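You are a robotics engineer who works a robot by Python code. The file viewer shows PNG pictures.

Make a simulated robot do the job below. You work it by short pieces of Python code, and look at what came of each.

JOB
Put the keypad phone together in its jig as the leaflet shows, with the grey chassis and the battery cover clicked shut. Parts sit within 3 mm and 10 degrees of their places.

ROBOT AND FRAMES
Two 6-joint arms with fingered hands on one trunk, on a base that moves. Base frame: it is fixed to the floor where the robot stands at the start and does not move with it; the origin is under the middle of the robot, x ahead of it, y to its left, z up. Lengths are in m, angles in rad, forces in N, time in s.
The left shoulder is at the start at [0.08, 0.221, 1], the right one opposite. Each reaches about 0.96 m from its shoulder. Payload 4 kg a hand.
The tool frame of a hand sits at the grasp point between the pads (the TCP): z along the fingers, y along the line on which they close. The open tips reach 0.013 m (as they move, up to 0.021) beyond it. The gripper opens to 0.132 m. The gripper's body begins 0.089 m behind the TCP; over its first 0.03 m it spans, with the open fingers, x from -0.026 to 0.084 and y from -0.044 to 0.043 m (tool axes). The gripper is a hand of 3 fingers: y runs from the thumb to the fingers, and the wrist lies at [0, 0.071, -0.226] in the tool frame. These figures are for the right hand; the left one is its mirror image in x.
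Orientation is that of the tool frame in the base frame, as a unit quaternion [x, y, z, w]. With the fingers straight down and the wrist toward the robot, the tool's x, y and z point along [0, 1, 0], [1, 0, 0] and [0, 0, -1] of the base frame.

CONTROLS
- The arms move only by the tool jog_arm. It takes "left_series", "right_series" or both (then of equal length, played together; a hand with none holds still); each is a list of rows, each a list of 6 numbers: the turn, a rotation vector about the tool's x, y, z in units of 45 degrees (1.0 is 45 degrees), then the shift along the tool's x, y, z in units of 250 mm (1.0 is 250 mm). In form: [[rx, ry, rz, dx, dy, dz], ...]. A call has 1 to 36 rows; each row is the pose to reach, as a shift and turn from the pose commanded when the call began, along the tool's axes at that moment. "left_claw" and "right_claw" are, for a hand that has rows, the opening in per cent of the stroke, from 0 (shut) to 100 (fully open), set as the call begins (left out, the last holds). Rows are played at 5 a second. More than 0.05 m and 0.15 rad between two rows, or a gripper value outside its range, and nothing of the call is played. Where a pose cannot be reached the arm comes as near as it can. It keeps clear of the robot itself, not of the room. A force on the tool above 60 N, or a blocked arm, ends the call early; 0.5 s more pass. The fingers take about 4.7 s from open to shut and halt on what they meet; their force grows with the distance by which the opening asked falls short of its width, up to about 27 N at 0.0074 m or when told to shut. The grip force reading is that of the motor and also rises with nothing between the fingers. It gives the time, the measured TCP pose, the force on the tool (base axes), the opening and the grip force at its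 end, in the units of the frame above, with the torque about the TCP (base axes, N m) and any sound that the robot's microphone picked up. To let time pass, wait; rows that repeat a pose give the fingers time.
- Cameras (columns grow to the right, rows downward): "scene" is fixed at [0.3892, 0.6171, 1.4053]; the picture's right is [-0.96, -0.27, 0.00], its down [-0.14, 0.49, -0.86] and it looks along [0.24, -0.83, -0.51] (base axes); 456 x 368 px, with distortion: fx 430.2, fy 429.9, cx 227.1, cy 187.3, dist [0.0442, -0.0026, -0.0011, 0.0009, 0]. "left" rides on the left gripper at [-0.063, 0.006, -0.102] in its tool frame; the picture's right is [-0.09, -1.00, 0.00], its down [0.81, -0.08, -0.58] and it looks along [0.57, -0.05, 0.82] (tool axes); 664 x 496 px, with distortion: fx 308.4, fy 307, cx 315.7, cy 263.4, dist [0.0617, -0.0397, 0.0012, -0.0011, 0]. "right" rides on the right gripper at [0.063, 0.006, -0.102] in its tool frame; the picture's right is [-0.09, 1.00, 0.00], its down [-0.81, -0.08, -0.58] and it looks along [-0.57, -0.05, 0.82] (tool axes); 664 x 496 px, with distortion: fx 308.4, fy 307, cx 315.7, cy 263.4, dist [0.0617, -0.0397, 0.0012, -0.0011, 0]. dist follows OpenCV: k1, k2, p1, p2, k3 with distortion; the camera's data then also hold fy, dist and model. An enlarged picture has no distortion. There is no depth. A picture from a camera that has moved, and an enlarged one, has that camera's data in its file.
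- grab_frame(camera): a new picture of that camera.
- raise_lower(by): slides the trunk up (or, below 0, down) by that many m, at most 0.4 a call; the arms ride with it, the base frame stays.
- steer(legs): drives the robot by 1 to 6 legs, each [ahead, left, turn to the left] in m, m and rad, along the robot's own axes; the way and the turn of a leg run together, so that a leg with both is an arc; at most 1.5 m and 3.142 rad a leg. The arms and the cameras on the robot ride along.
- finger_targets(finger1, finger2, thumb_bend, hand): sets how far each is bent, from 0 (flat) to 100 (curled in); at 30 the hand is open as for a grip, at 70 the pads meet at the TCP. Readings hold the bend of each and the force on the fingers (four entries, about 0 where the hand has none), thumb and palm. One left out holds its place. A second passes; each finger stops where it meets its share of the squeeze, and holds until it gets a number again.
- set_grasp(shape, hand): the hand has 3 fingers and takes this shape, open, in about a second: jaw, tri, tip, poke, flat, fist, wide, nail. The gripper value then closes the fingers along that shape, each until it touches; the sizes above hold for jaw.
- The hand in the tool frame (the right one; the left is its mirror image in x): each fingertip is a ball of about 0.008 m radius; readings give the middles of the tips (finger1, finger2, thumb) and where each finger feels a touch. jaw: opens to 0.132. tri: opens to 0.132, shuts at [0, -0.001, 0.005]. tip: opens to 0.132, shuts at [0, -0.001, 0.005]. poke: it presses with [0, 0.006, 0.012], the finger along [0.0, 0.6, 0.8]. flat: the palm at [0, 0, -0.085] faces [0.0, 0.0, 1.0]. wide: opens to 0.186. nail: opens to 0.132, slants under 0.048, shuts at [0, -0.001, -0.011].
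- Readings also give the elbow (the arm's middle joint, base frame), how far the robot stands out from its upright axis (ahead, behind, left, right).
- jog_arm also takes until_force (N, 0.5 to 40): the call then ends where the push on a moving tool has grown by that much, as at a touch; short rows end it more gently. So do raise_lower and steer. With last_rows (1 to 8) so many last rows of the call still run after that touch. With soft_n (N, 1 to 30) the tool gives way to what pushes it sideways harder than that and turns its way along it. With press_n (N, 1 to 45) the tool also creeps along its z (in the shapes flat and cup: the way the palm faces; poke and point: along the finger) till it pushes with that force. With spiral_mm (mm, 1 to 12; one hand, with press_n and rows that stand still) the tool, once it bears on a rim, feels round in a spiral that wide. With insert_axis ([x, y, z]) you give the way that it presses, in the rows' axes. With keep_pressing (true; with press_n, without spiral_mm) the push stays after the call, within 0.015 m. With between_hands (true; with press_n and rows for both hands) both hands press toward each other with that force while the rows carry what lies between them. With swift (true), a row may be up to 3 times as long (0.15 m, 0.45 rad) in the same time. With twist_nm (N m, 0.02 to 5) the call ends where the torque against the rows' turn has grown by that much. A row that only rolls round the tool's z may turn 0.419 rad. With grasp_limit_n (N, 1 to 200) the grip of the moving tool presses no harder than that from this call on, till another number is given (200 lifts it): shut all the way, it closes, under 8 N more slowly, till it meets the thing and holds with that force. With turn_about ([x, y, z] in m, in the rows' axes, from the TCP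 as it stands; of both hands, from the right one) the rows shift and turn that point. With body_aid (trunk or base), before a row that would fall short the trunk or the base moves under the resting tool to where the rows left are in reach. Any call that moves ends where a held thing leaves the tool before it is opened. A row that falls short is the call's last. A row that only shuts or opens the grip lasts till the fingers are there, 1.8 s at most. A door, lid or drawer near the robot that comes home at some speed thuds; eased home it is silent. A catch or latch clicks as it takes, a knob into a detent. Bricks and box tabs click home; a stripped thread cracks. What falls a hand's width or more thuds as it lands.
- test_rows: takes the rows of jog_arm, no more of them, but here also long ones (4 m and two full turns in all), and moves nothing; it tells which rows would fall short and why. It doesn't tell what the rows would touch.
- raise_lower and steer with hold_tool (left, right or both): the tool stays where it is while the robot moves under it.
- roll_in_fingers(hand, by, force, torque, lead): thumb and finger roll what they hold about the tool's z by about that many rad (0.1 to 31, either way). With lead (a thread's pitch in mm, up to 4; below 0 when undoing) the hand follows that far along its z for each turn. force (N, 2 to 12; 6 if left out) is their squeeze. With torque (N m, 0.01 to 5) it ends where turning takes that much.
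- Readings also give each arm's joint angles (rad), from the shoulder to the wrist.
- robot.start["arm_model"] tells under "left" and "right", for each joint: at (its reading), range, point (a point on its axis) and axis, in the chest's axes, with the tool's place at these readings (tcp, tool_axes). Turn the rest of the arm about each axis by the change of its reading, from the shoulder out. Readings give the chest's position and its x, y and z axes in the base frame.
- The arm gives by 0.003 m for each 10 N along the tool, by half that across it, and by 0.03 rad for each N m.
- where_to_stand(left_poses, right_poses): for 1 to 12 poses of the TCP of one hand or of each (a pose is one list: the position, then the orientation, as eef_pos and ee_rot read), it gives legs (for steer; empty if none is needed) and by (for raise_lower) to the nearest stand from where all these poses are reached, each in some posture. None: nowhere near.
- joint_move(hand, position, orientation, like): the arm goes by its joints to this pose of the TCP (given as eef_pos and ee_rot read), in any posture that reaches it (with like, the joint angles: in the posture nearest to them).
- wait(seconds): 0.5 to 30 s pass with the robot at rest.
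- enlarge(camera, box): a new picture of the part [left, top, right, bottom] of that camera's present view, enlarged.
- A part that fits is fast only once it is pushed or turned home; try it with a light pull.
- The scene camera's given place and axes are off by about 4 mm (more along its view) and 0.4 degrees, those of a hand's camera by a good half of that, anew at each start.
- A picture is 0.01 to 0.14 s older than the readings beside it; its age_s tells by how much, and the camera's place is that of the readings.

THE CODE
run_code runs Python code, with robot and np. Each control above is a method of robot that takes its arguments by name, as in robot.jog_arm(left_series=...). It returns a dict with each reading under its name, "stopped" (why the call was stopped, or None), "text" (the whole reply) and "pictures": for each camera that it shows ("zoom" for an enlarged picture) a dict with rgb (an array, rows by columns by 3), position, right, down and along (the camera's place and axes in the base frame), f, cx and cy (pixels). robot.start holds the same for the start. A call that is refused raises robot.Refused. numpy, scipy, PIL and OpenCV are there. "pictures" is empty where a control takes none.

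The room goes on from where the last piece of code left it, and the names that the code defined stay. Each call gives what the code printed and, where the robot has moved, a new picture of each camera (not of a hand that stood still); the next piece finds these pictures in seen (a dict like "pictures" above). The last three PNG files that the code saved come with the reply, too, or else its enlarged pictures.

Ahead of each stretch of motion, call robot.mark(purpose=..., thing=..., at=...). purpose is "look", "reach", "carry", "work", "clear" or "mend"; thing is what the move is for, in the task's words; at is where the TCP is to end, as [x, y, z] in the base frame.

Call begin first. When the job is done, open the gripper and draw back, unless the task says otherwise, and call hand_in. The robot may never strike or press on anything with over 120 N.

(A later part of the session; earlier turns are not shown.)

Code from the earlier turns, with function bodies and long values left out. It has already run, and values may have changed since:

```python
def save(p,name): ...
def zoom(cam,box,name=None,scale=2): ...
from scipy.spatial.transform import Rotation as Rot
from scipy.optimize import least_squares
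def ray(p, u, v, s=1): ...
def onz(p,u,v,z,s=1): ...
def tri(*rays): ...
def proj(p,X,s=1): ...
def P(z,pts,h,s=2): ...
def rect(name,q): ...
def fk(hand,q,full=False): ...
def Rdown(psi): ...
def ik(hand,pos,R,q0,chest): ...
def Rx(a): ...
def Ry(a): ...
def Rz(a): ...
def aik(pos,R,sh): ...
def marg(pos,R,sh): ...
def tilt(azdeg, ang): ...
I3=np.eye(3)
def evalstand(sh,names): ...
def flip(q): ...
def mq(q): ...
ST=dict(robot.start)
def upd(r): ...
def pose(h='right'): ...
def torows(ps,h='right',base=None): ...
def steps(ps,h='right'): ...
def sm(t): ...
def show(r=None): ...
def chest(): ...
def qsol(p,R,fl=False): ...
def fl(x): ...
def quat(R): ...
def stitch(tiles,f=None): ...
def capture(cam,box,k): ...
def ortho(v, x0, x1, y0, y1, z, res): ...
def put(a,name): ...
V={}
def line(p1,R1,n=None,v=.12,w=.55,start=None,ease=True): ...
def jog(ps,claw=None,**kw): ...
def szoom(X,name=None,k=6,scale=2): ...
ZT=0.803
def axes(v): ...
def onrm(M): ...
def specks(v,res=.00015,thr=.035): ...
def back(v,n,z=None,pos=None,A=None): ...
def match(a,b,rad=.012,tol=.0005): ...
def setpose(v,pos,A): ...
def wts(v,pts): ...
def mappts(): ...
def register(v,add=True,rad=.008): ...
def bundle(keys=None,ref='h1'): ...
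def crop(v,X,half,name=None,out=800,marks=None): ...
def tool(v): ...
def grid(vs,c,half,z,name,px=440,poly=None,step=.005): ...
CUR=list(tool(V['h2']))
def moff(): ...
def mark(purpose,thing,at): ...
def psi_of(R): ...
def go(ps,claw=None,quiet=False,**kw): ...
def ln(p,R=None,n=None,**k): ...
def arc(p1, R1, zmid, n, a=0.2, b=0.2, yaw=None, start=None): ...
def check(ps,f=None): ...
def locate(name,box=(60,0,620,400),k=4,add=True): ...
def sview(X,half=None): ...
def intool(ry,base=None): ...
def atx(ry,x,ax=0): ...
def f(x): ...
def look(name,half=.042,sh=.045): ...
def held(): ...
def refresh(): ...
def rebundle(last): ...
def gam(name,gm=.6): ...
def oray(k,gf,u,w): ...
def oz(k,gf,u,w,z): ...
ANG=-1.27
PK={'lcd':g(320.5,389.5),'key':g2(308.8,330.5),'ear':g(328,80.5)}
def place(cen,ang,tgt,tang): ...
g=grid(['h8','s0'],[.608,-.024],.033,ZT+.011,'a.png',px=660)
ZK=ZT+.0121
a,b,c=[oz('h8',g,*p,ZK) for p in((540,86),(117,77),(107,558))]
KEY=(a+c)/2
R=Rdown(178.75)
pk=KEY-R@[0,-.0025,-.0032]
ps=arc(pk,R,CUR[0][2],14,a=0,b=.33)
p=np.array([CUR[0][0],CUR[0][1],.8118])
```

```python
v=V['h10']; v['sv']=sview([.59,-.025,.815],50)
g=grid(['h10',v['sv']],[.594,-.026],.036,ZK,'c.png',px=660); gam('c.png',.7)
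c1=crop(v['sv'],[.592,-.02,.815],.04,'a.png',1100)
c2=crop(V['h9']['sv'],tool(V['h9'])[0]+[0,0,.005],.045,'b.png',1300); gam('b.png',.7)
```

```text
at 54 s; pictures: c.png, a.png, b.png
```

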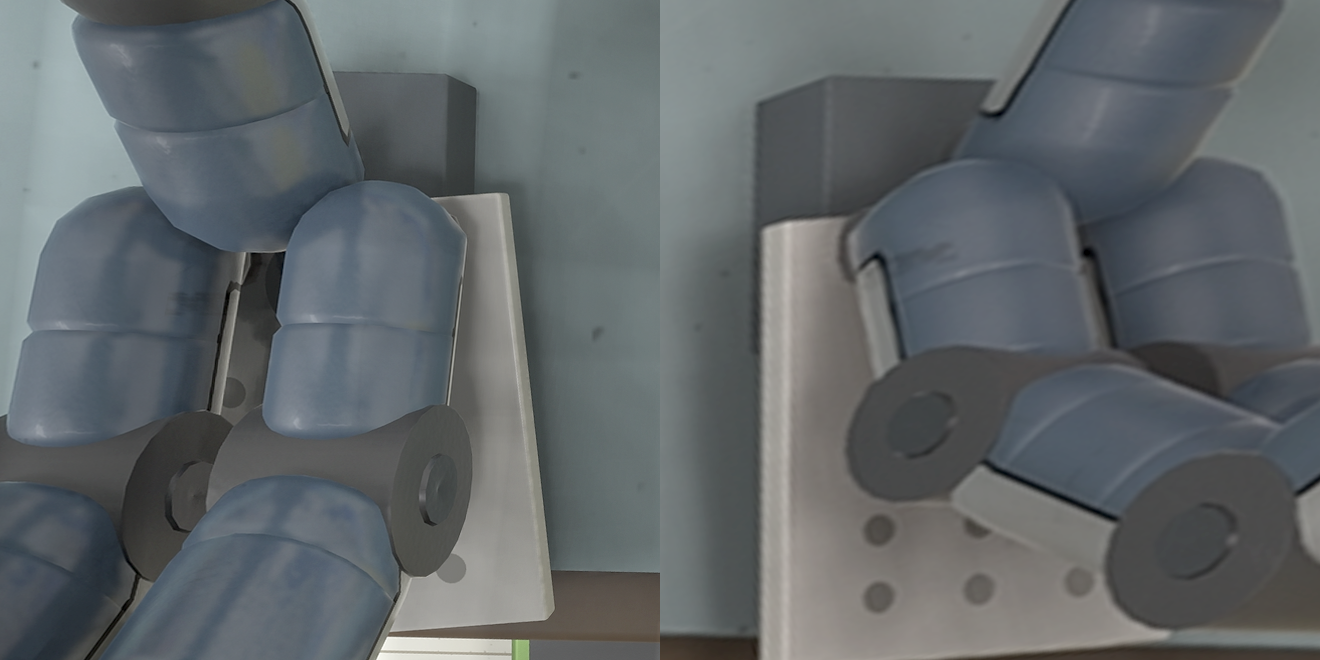

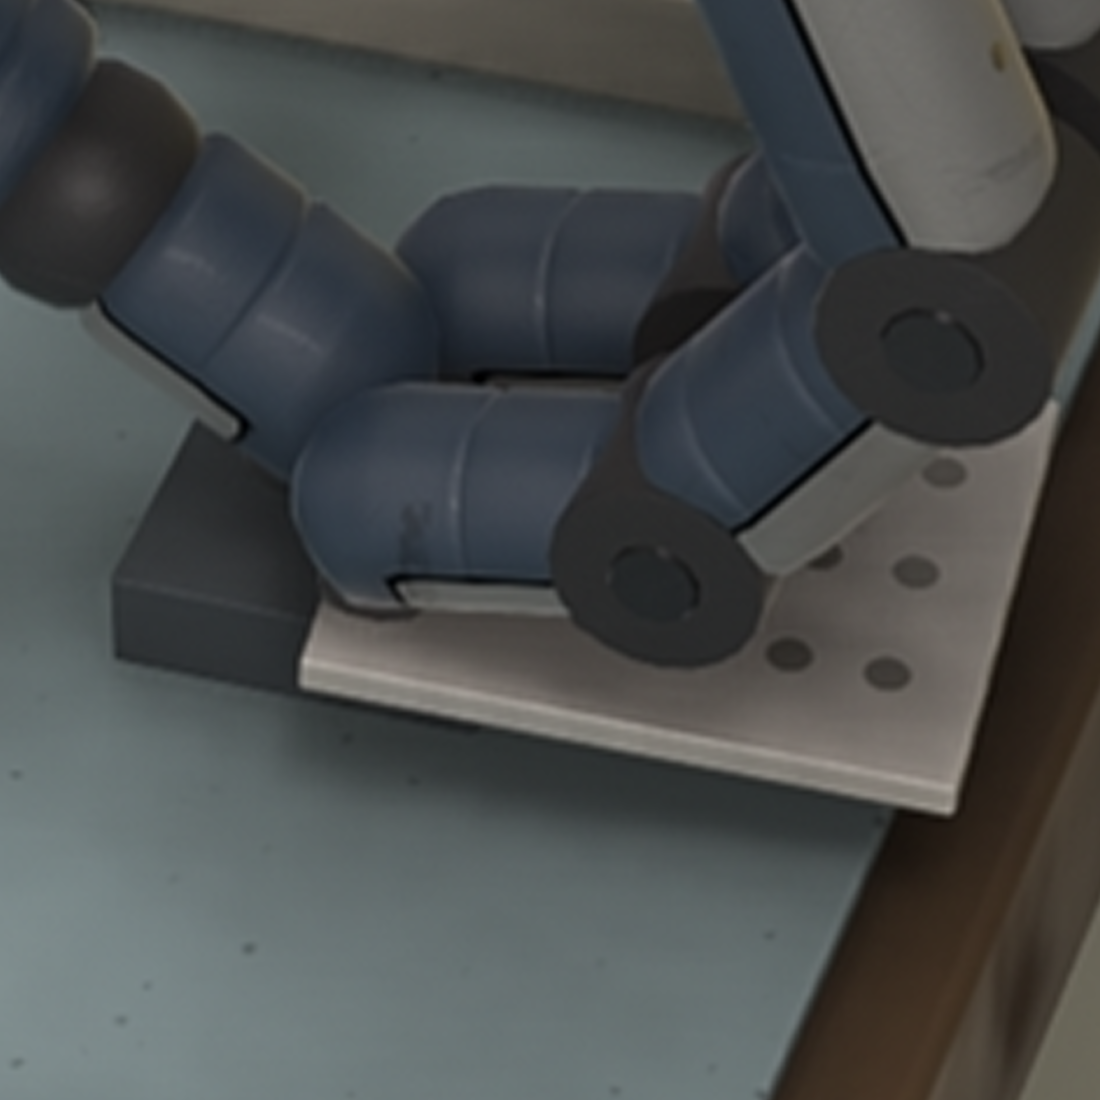

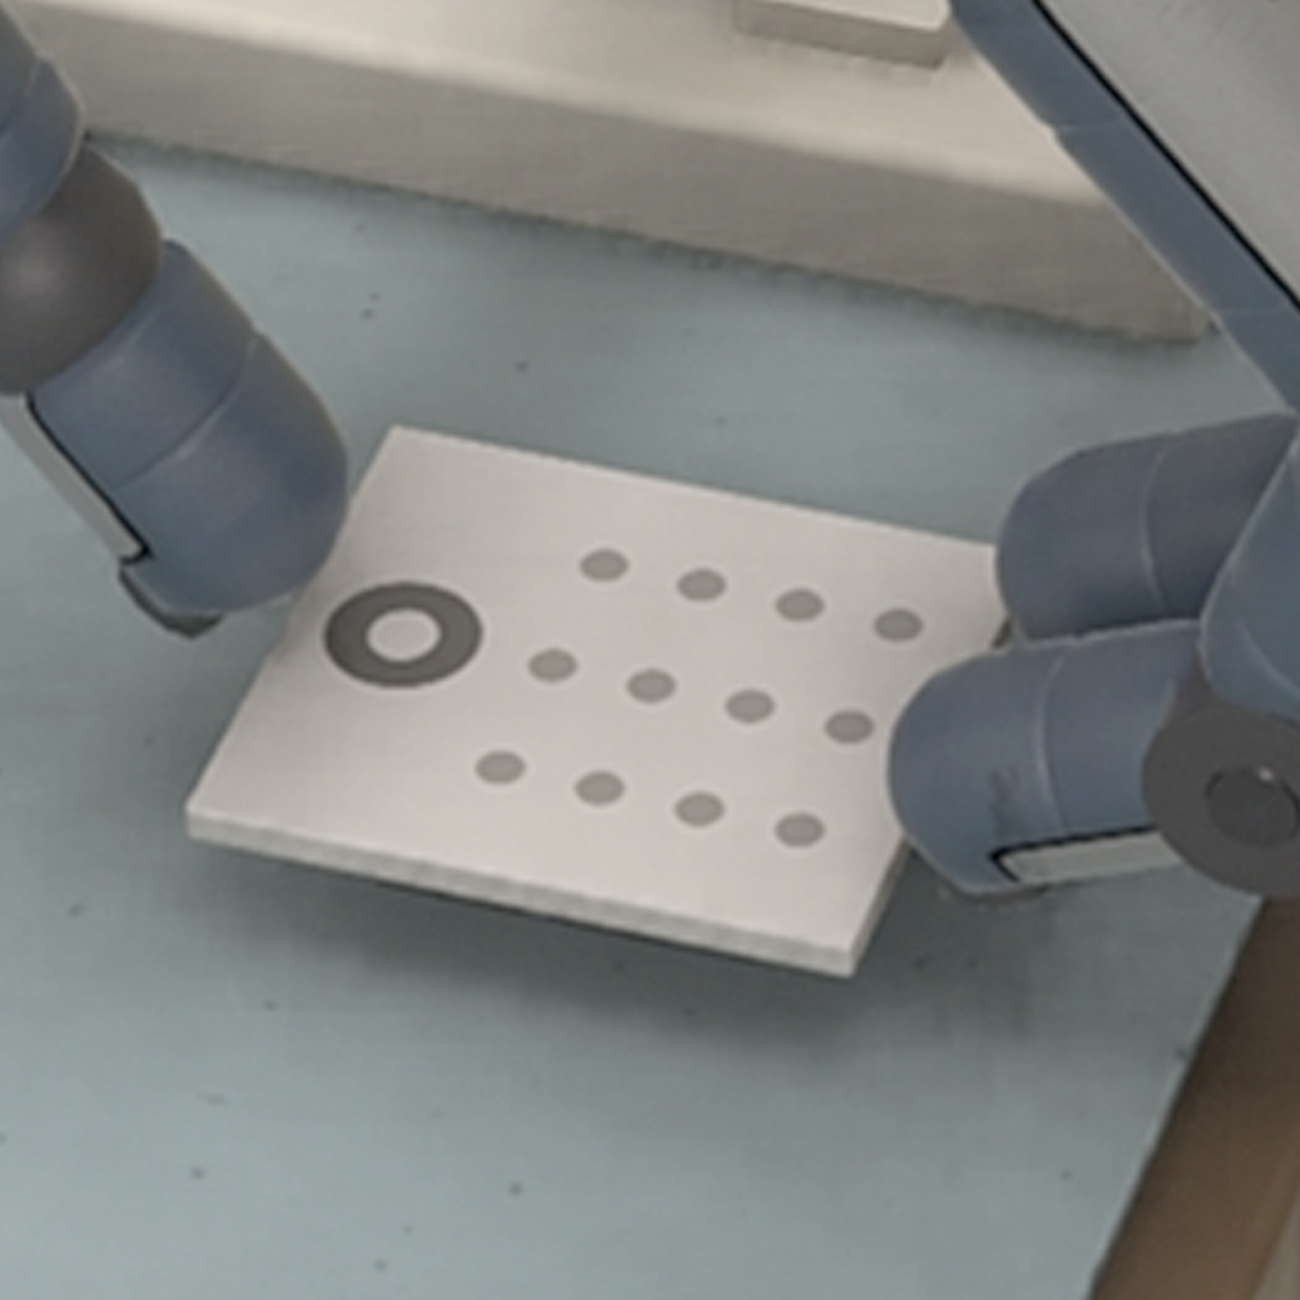

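```python
def fitpose(obs,p0,R0):
    # obs: (model point, ray)
    def f(x):
        R=Rot.from_rotvec(x[3:]).as_matrix()@R0
        return np.concatenate([np.cross(x[:3]+R@np.array(m)-o,d) for m,(o,d) in obs])*1e3
    s=least_squares(f,np.r_[p0,0,0,0],x_scale=1e-3); R=Rot.from_rotvec(s.x[3:]).as_matrix()@R0
    print('pose',s.x[:3],'yaw %.2f'%np.degrees(np.arctan2(R[1,0],R[0,0])),'normal',R[:,2],'res',np.round(np.linalg.norm(s.fun.reshape(-1,3),axis=1),2))
    return s.x[:3],R
KL,KW=.02385,.02095
dot=lambda row,col:[.0046-.00722*row,.01095*col,0]
obs=[([KL,-KW,0],oray('h10',g,499,193)),([-KL,-KW,0],oray('h10',g,543,620)),(dot(3,-1),oray('h10',g,451,568)),
([KL,KW,0],ray(c1,300,662)),([-KL,KW,0],ray(c1,955,788)),([-KL,-KW,0],ray(c1,1058,400)),(dot(3,1),ray(c1,887,674)),(dot(2,1),ray(c1,789,654)),(dot(3,0),ray(c1,916,572)),(dot(3,-1),ray(c1,944,472))]
kp,kR=fitpose(obs,[.585,-.025,.815],I3)
print('block',oz('h10',g,448,74,ZT+.008),oz(v['sv'],g,832,77,ZT+.008),onz(c1,478,728,ZT),tri(oray('h10',g,448,74),(oz('h10',g,476,87,ZT),np.array([0,0,1.]))))
for t in ST['right_fingertips']:
    w=CUR[0]+CUR[1]@t; print(kR.T@(w-kp)*1e3)
```

```text
pose [ 0.5834 -0.0258  0.8141] yaw 4.54 normal [-0.0738  0.0012  0.9973] res [0.12 0.25 0.15 0.15 0.14 0.05 0.03 0.1  0.07 0.09]
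block [ 0.6228 -0.037   0.811 ] [ 0.6232 -0.0131  0.811 ] [ 0.5956 -0.0132  0.803 ] (array([ 0.623 , -0.0366,  0.8103]), [1.324979213240493e-05, 1.3249792132214582e-05])
[ 17.34   -11.2519   7.6961]
[18.3217 11.6606  8.7688]
[28.5353 -1.4806  8.7334]
at 54 s; pictures: none, as the robot has not moved
```

```python
p0=CUR[0].copy(); mark('mend','keypad',p0+[.022,0,0])
ps=[(p0+[0,0,-.0006],CUR[1])]*4+line(p0+[.022,0,-.0006],None,n=10,start=(p0+[0,0,-.0006],CUR[1]))
r=go(ps,press_n=2); v=look('h11')
```

```text
t 56.8 stop None pos [ 0.6315 -0.0245  0.8105] psi 179.0 z [-0.0043 -0.0014 -1.    ] F [-0.3, -0.1, 2.8] w 0.0002 gf 2.8 [3.1, 1.6, 0.0, 0.0, 0.0, 0.0]
   q [-0.841, -0.068, 0.0, 1.492, 2.534, 1.018, 1.077] chest [0.2509, -0.0593, 1.4994] tips [[0.0118, 0.0042, -0.0108], [-0.0117, 0.0063, -0.0121], [0.0004, -0.0051, -0.0129]]
   >> right_touch: [[0.0101, 0.0043, -0.0076], [-0.0089, 0.0039, -0.0074], -]
h11 (71, 101, 0.038) tool [ 0.6286 -0.0249  0.8108] psi 178.99 z [ 0.0002 -0.0012 -1.    ] vs aim mm [ 0.73  0.25 -0.64] vs reading [-2.9 -0.4  0.3]
at 57 s; pictures: scene, right, a.png, b.png
```

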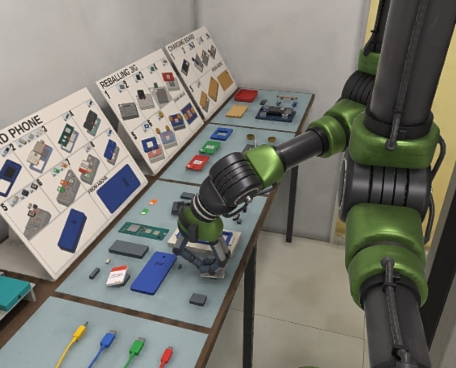

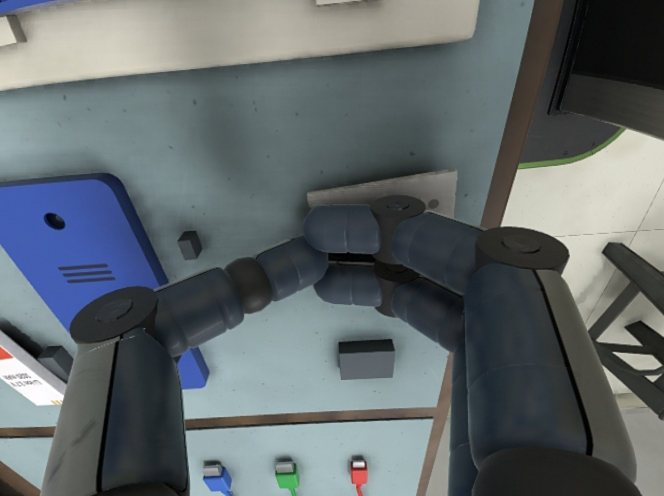

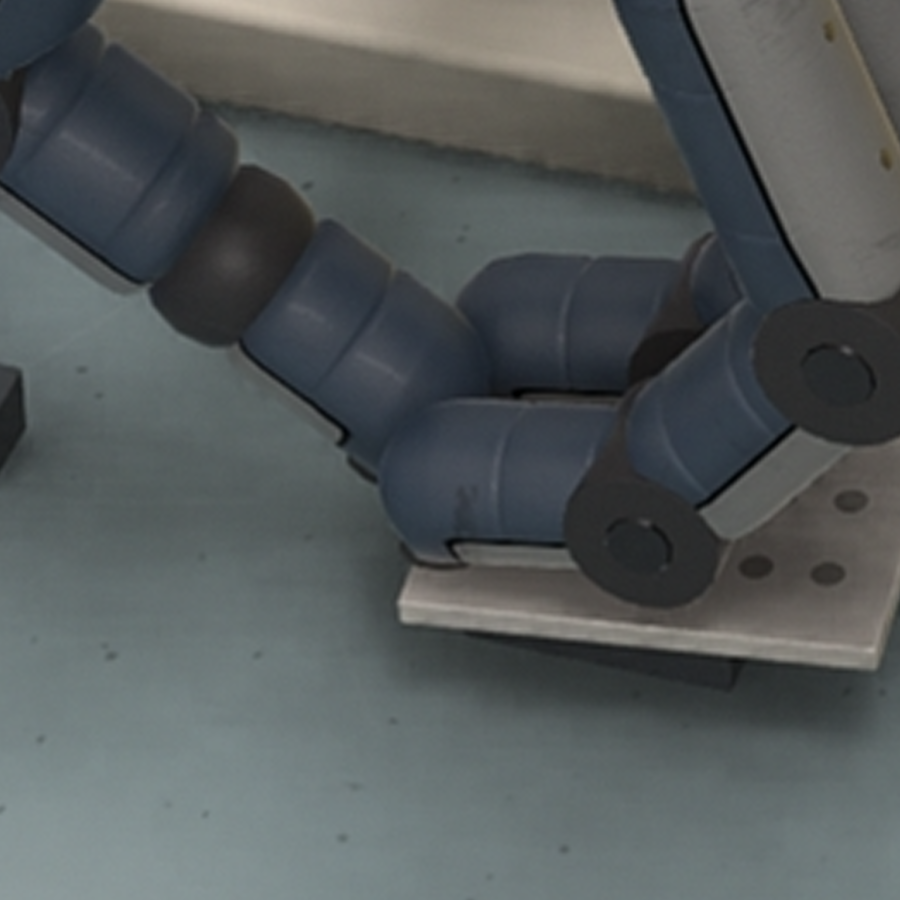

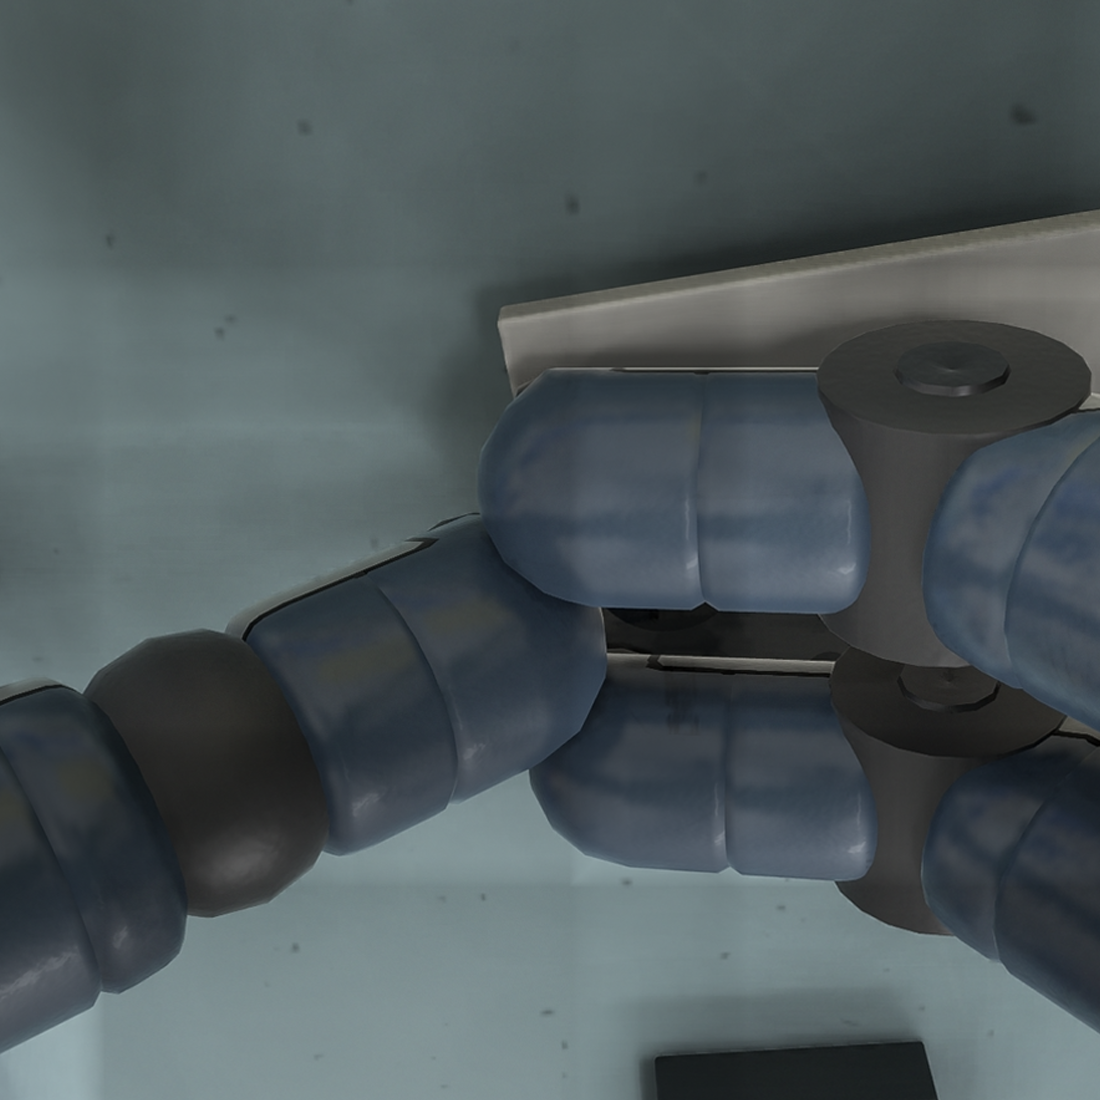

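```python
mark('mend','keypad',[.602,-.025,.811])
r=go(ln(CUR[0]+[0,0,.006],None,n=3))
r=go(ln([.6025,-.0258,.817],Rdown(183.5),n=8),claw=34); v=look('h12')
```

```text
t 58.4 stop None pos [ 0.6307 -0.0234  0.8154] psi 179.0 z [-0.0043 -0.0014 -1.    ] F [-0.3, 0.0, 0.5] w 0.0002 gf 3.2 [0.0, 0.0, 0.1, 0.0, 0.1, 0.1]
   q [-0.841, -0.072, 0.0, 1.513, 2.539, 1.03, 1.065] chest [0.2513, -0.0592, 1.4994] tips [[0.0123, 0.0049, -0.0113], [-0.0117, 0.0063, -0.0121], [0.0004, -0.0051, -0.0129]]
t 60.5 stop None pos [ 0.6059 -0.0247  0.8153] psi -176.6 z [-0.0071  0.0012 -1.    ] F [0.1, 0.2, -0.7] w 0.0445 gf 0.0 [0.0, 0.0, 0.1, 0.0, 0.0, 0.0]
   q [-0.885, -0.129, 0.0, 1.573, 2.557, 1.014, 1.031] chest [0.2513, -0.0593, 1.4994] tips [[0.0122, 0.03, -0.01], [-0.0122, 0.0295, -0.0113], [0.0003, -0.031, -0.012]]
h12 (81, 105, 0.023) tool [ 0.6022 -0.0259  0.8166] psi -176.63 z [-0.0039  0.0024 -1.    ] vs aim mm [-0.27 -0.06 -0.39] vs reading [-3.7 -1.2  1.3]
at 61 s; pictures: scene, right, a.png, b.png
```

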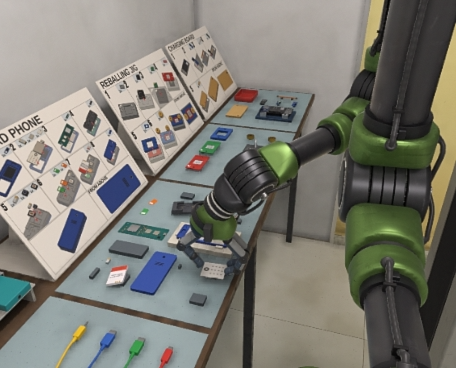

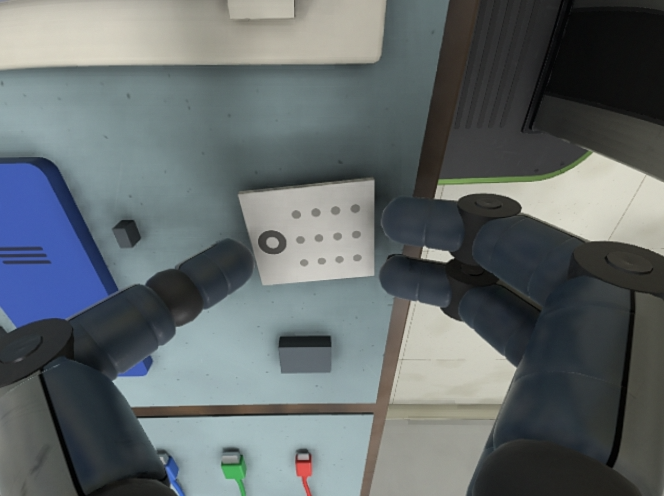

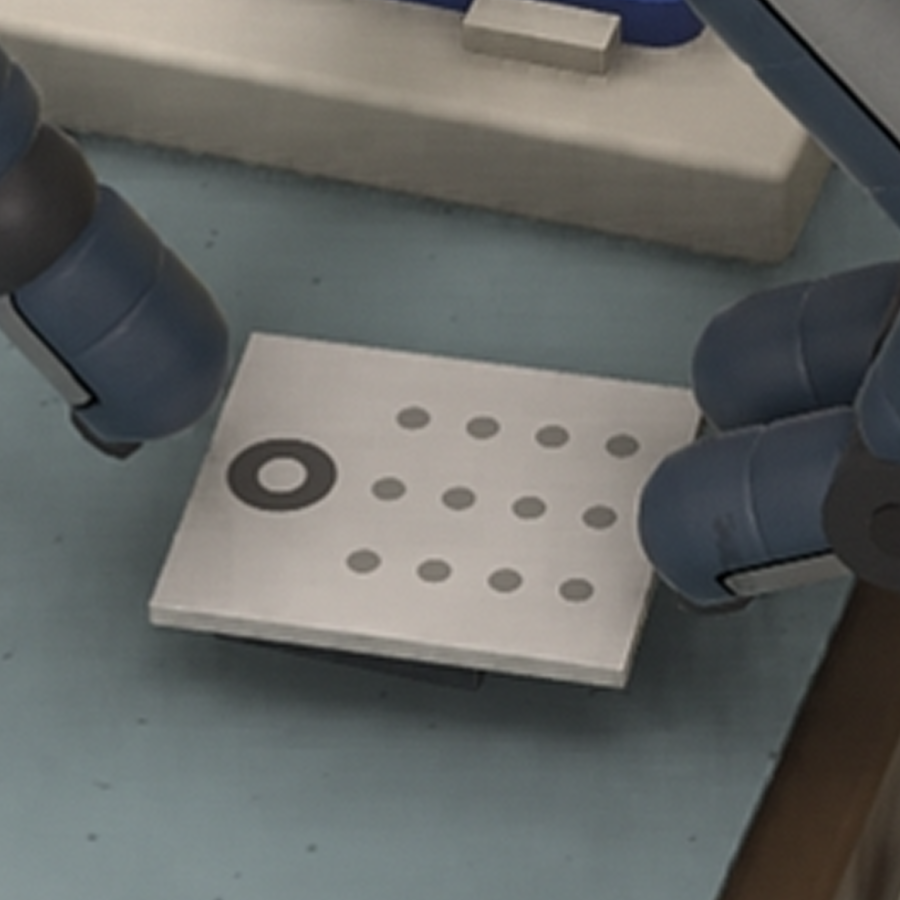

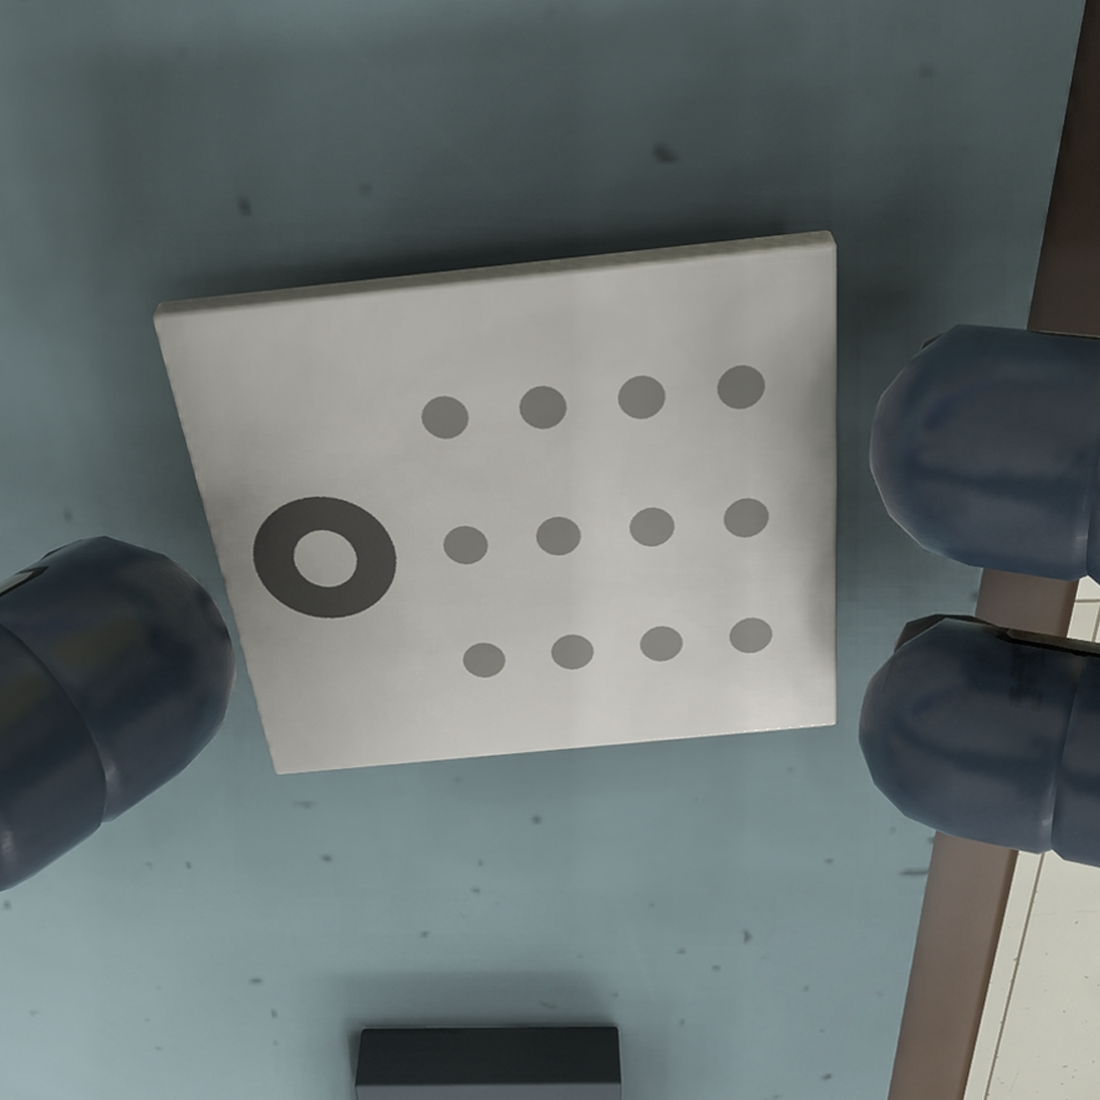

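```python
v=V['h12']
obs=[(dot(0,-1),ray(v['ch'],445,417)),(dot(3,-1),ray(v['ch'],741,387)),(dot(0,1),ray(v['ch'],484,660)),(dot(3,1),ray(v['ch'],750.5,635)),
(dot(0,-1),ray(v['cs'],413,418)),(dot(3,-1),ray(v['cs'],622,445)),(dot(0,1),ray(v['cs'],364,561)),(dot(3,1),ray(v['cs'],576,590))]
kp,kR=fitpose(obs,[.605,-.025,.815],I3)
def yaw_of(R): return np.degrees(np.arctan2(R[1,0],R[0,0]))
R=Rdown(180+yaw_of(kR))@Rx(.010); pk=kp-R@[0,-.0022,-.0041]; print(pk)
r=go(ln(pk-[0,0,.0003],R,n=4)); v=locate('h13',add=False); print('top in tool',CUR[1].T@(kp+kR@[KL,0,0]-CUR[0]),CUR[1].T@(kp-kR@[KL,0,0]-CUR[0]))
```

```text
pose [ 0.6042 -0.026   0.8152] yaw 4.40 normal [0.     0.0022 1.    ] res [0.02 0.02 0.01 0.04 0.03 0.03 0.06 0.03]
[ 0.602  -0.0262  0.8111]
t 61.6 stop None pos [ 0.6051 -0.0259  0.8088] psi -175.6 z [ 0.0115 -0.0052 -0.9999] F [1.2, -0.1, 0.3] w 0.0445 gf 0.0 [0.0, 0.1, 0.0, 0.0, 0.0, 0.1]
   q [-0.895, -0.131, 0.0, 1.553, 2.532, 0.99, 1.045] chest [0.2513, -0.0593, 1.4994] tips [[0.0122, 0.03, -0.01], [-0.0122, 0.0295, -0.0113], [-0.0003, -0.0318, -0.0116]]
h13 (85, 101, 0.027) tool [ 0.6019 -0.0261  0.811 ] psi -175.67 z [ 0.0128 -0.0041 -0.9999] vs aim mm [-0.09  0.09  0.22] vs reading [-3.2 -0.2  2.2]
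top in tool [ 0.0001 -0.0261 -0.0039] [ 0.0001  0.0216 -0.0045]
at 62 s; pictures: scene, right, 302_zoom.png, 303_zoom.png, 304_zoom.png
```

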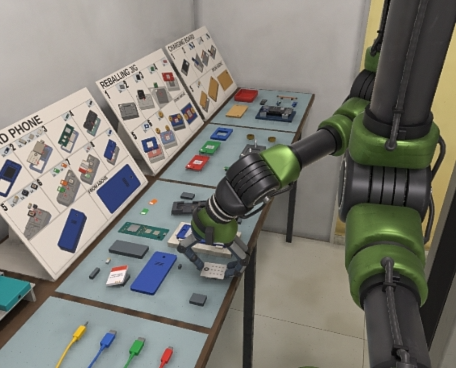

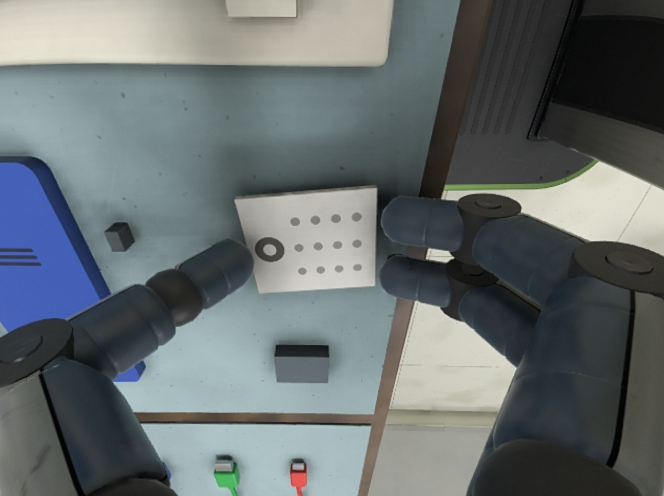

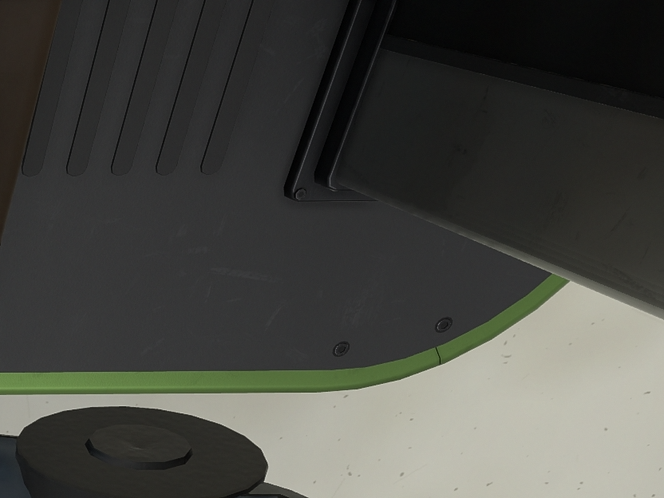

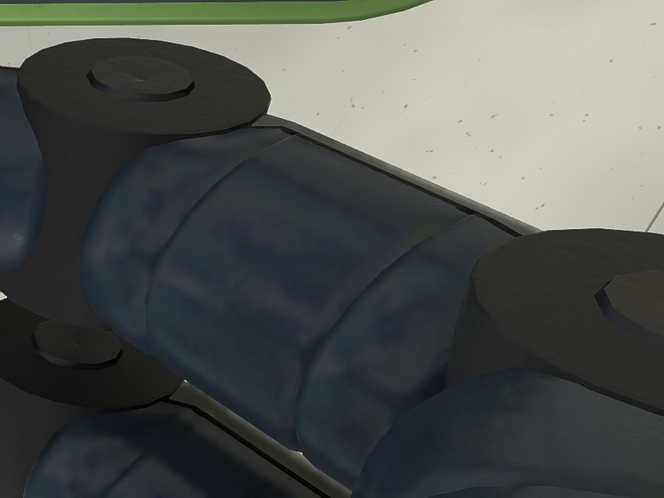

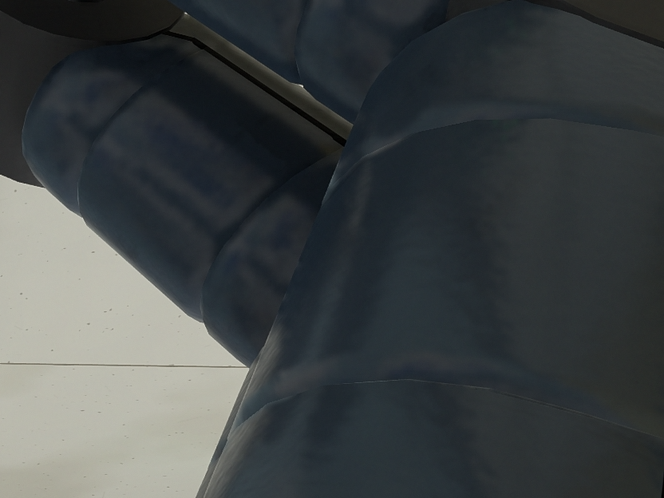

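```python
r=go([tuple(CUR)]*3,claw=24,grasp_limit_n=4); v=look('h14')
```

```text
t 62.8 stop None pos [ 0.6051 -0.0259  0.809 ] psi -175.6 z [ 0.0143 -0.0051 -0.9999] F [0.7, 0.1, 0.7] w 0.0365 gf 4.2 [2.0, 1.5, 0.1, 0.0, 3.7, 0.1]
   q [-0.895, -0.133, 0.0, 1.555, 2.531, 0.988, 1.045] chest [0.2511, -0.0593, 1.4994] tips [[0.0122, 0.0263, -0.0119], [-0.0113, 0.026, -0.0108], [0.0003, -0.0274, -0.0121]]
   >> right_mean force: [0.13, -0.01, 0.93]
   >> right_touch: [[0.0091, 0.0218, -0.0028], [-0.0151, 0.023, -0.004], [0.0021, -0.0261, -0.0022]]
h14 (86, 93, 0.03) tool [ 0.6019 -0.0261  0.8111] psi -175.60 z [ 0.0149 -0.0038 -0.9999] vs aim mm [-0.03 -0.03  0.12] vs reading [-3.2 -0.2  2.1]
at 63 s; pictures: scene, right, a.png, b.png
```

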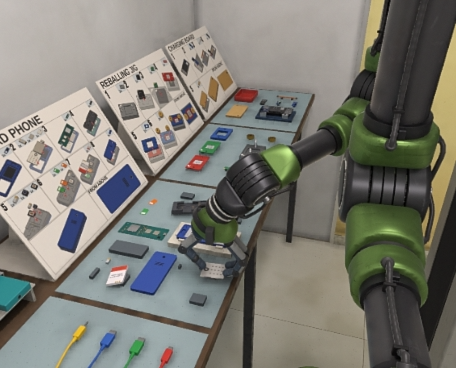

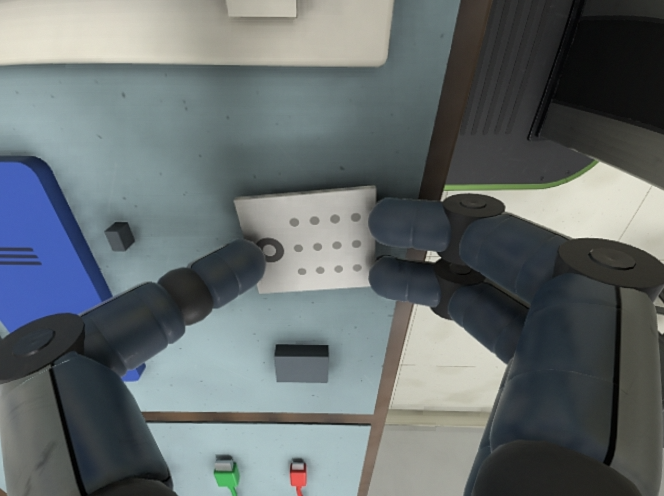

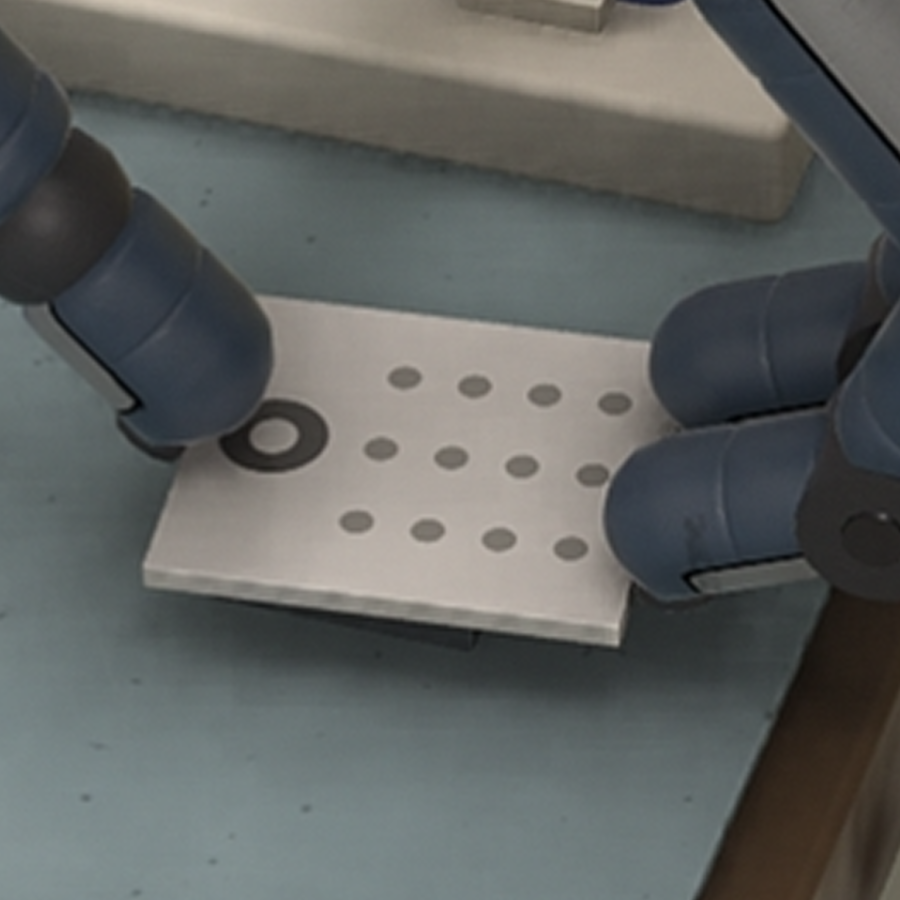

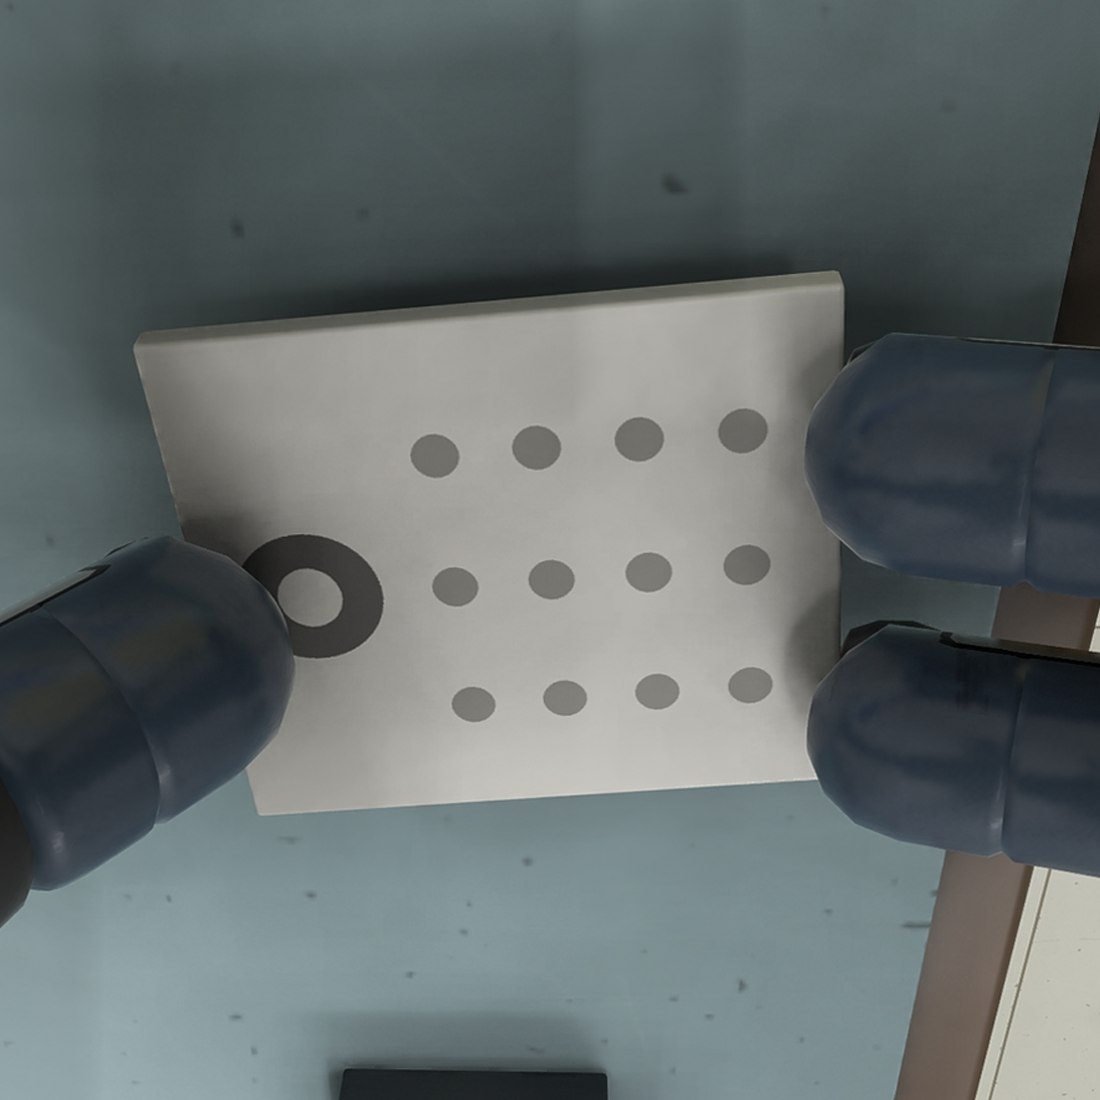

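```python
p,R=place(kp+[.0002,0,0],yaw_of(kR),PK['key']+[0,0,.0075],ANG)
mark('carry','keypad',p-[0,0,.005])
r=go(ln(CUR[0]+[0,0,.008],None,n=3),quiet=True); print(ST['right_finger forces'])
if held() and not r['stopped']:
    ps=arc(p,R,.842,16,a=.2,b=.25)
    if check(ps): r=go(ps); v=look('h15',.048,.05)
```

```text
[1.9, 1.2, 0.0, 0.1, 3.4, 0.0]
step 0.013 0.013 margins [0.32, 0.31, 0.29, 0.28, 0.26, 0.24, 0.23, 0.24, 0.24] [-0.6164 -0.268   0.      1.7187  2.6244  0.9181  0.842 ]
every row is in reach
t 67.5 stop None pos [ 0.6279 -0.124   0.8222] psi 178.9 z [ 0.0099 -0.0043 -0.9999] F [-0.3, 0.3, 0.1] w 0.036 gf 3.6 [1.5, 1.8, 0.0, 0.0, 3.6, 0.1]
   q [-0.618, -0.26, 0.0, 1.707, 2.625, 0.913, 0.843] chest [0.2511, -0.0596, 1.4994] tips [[0.0124, 0.026, -0.01], [-0.0113, 0.026, -0.0108], [0.0003, -0.0274, -0.0121]]
   >> right_touch: [[0.0075, 0.0222, -0.0022], [-0.0149, 0.022, -0.0032], [0.0035, -0.0257, -0.0021]]
h15 (49, 74, 0.024) tool [ 0.6247 -0.1248  0.8237] psi 178.86 z [ 0.0127 -0.0057 -0.9999] vs aim mm [-0.72 -0.02 -1.18] vs reading [-3.2 -0.8  1.5]
at 68 s; pictures: scene, right, a.png, b.png
```

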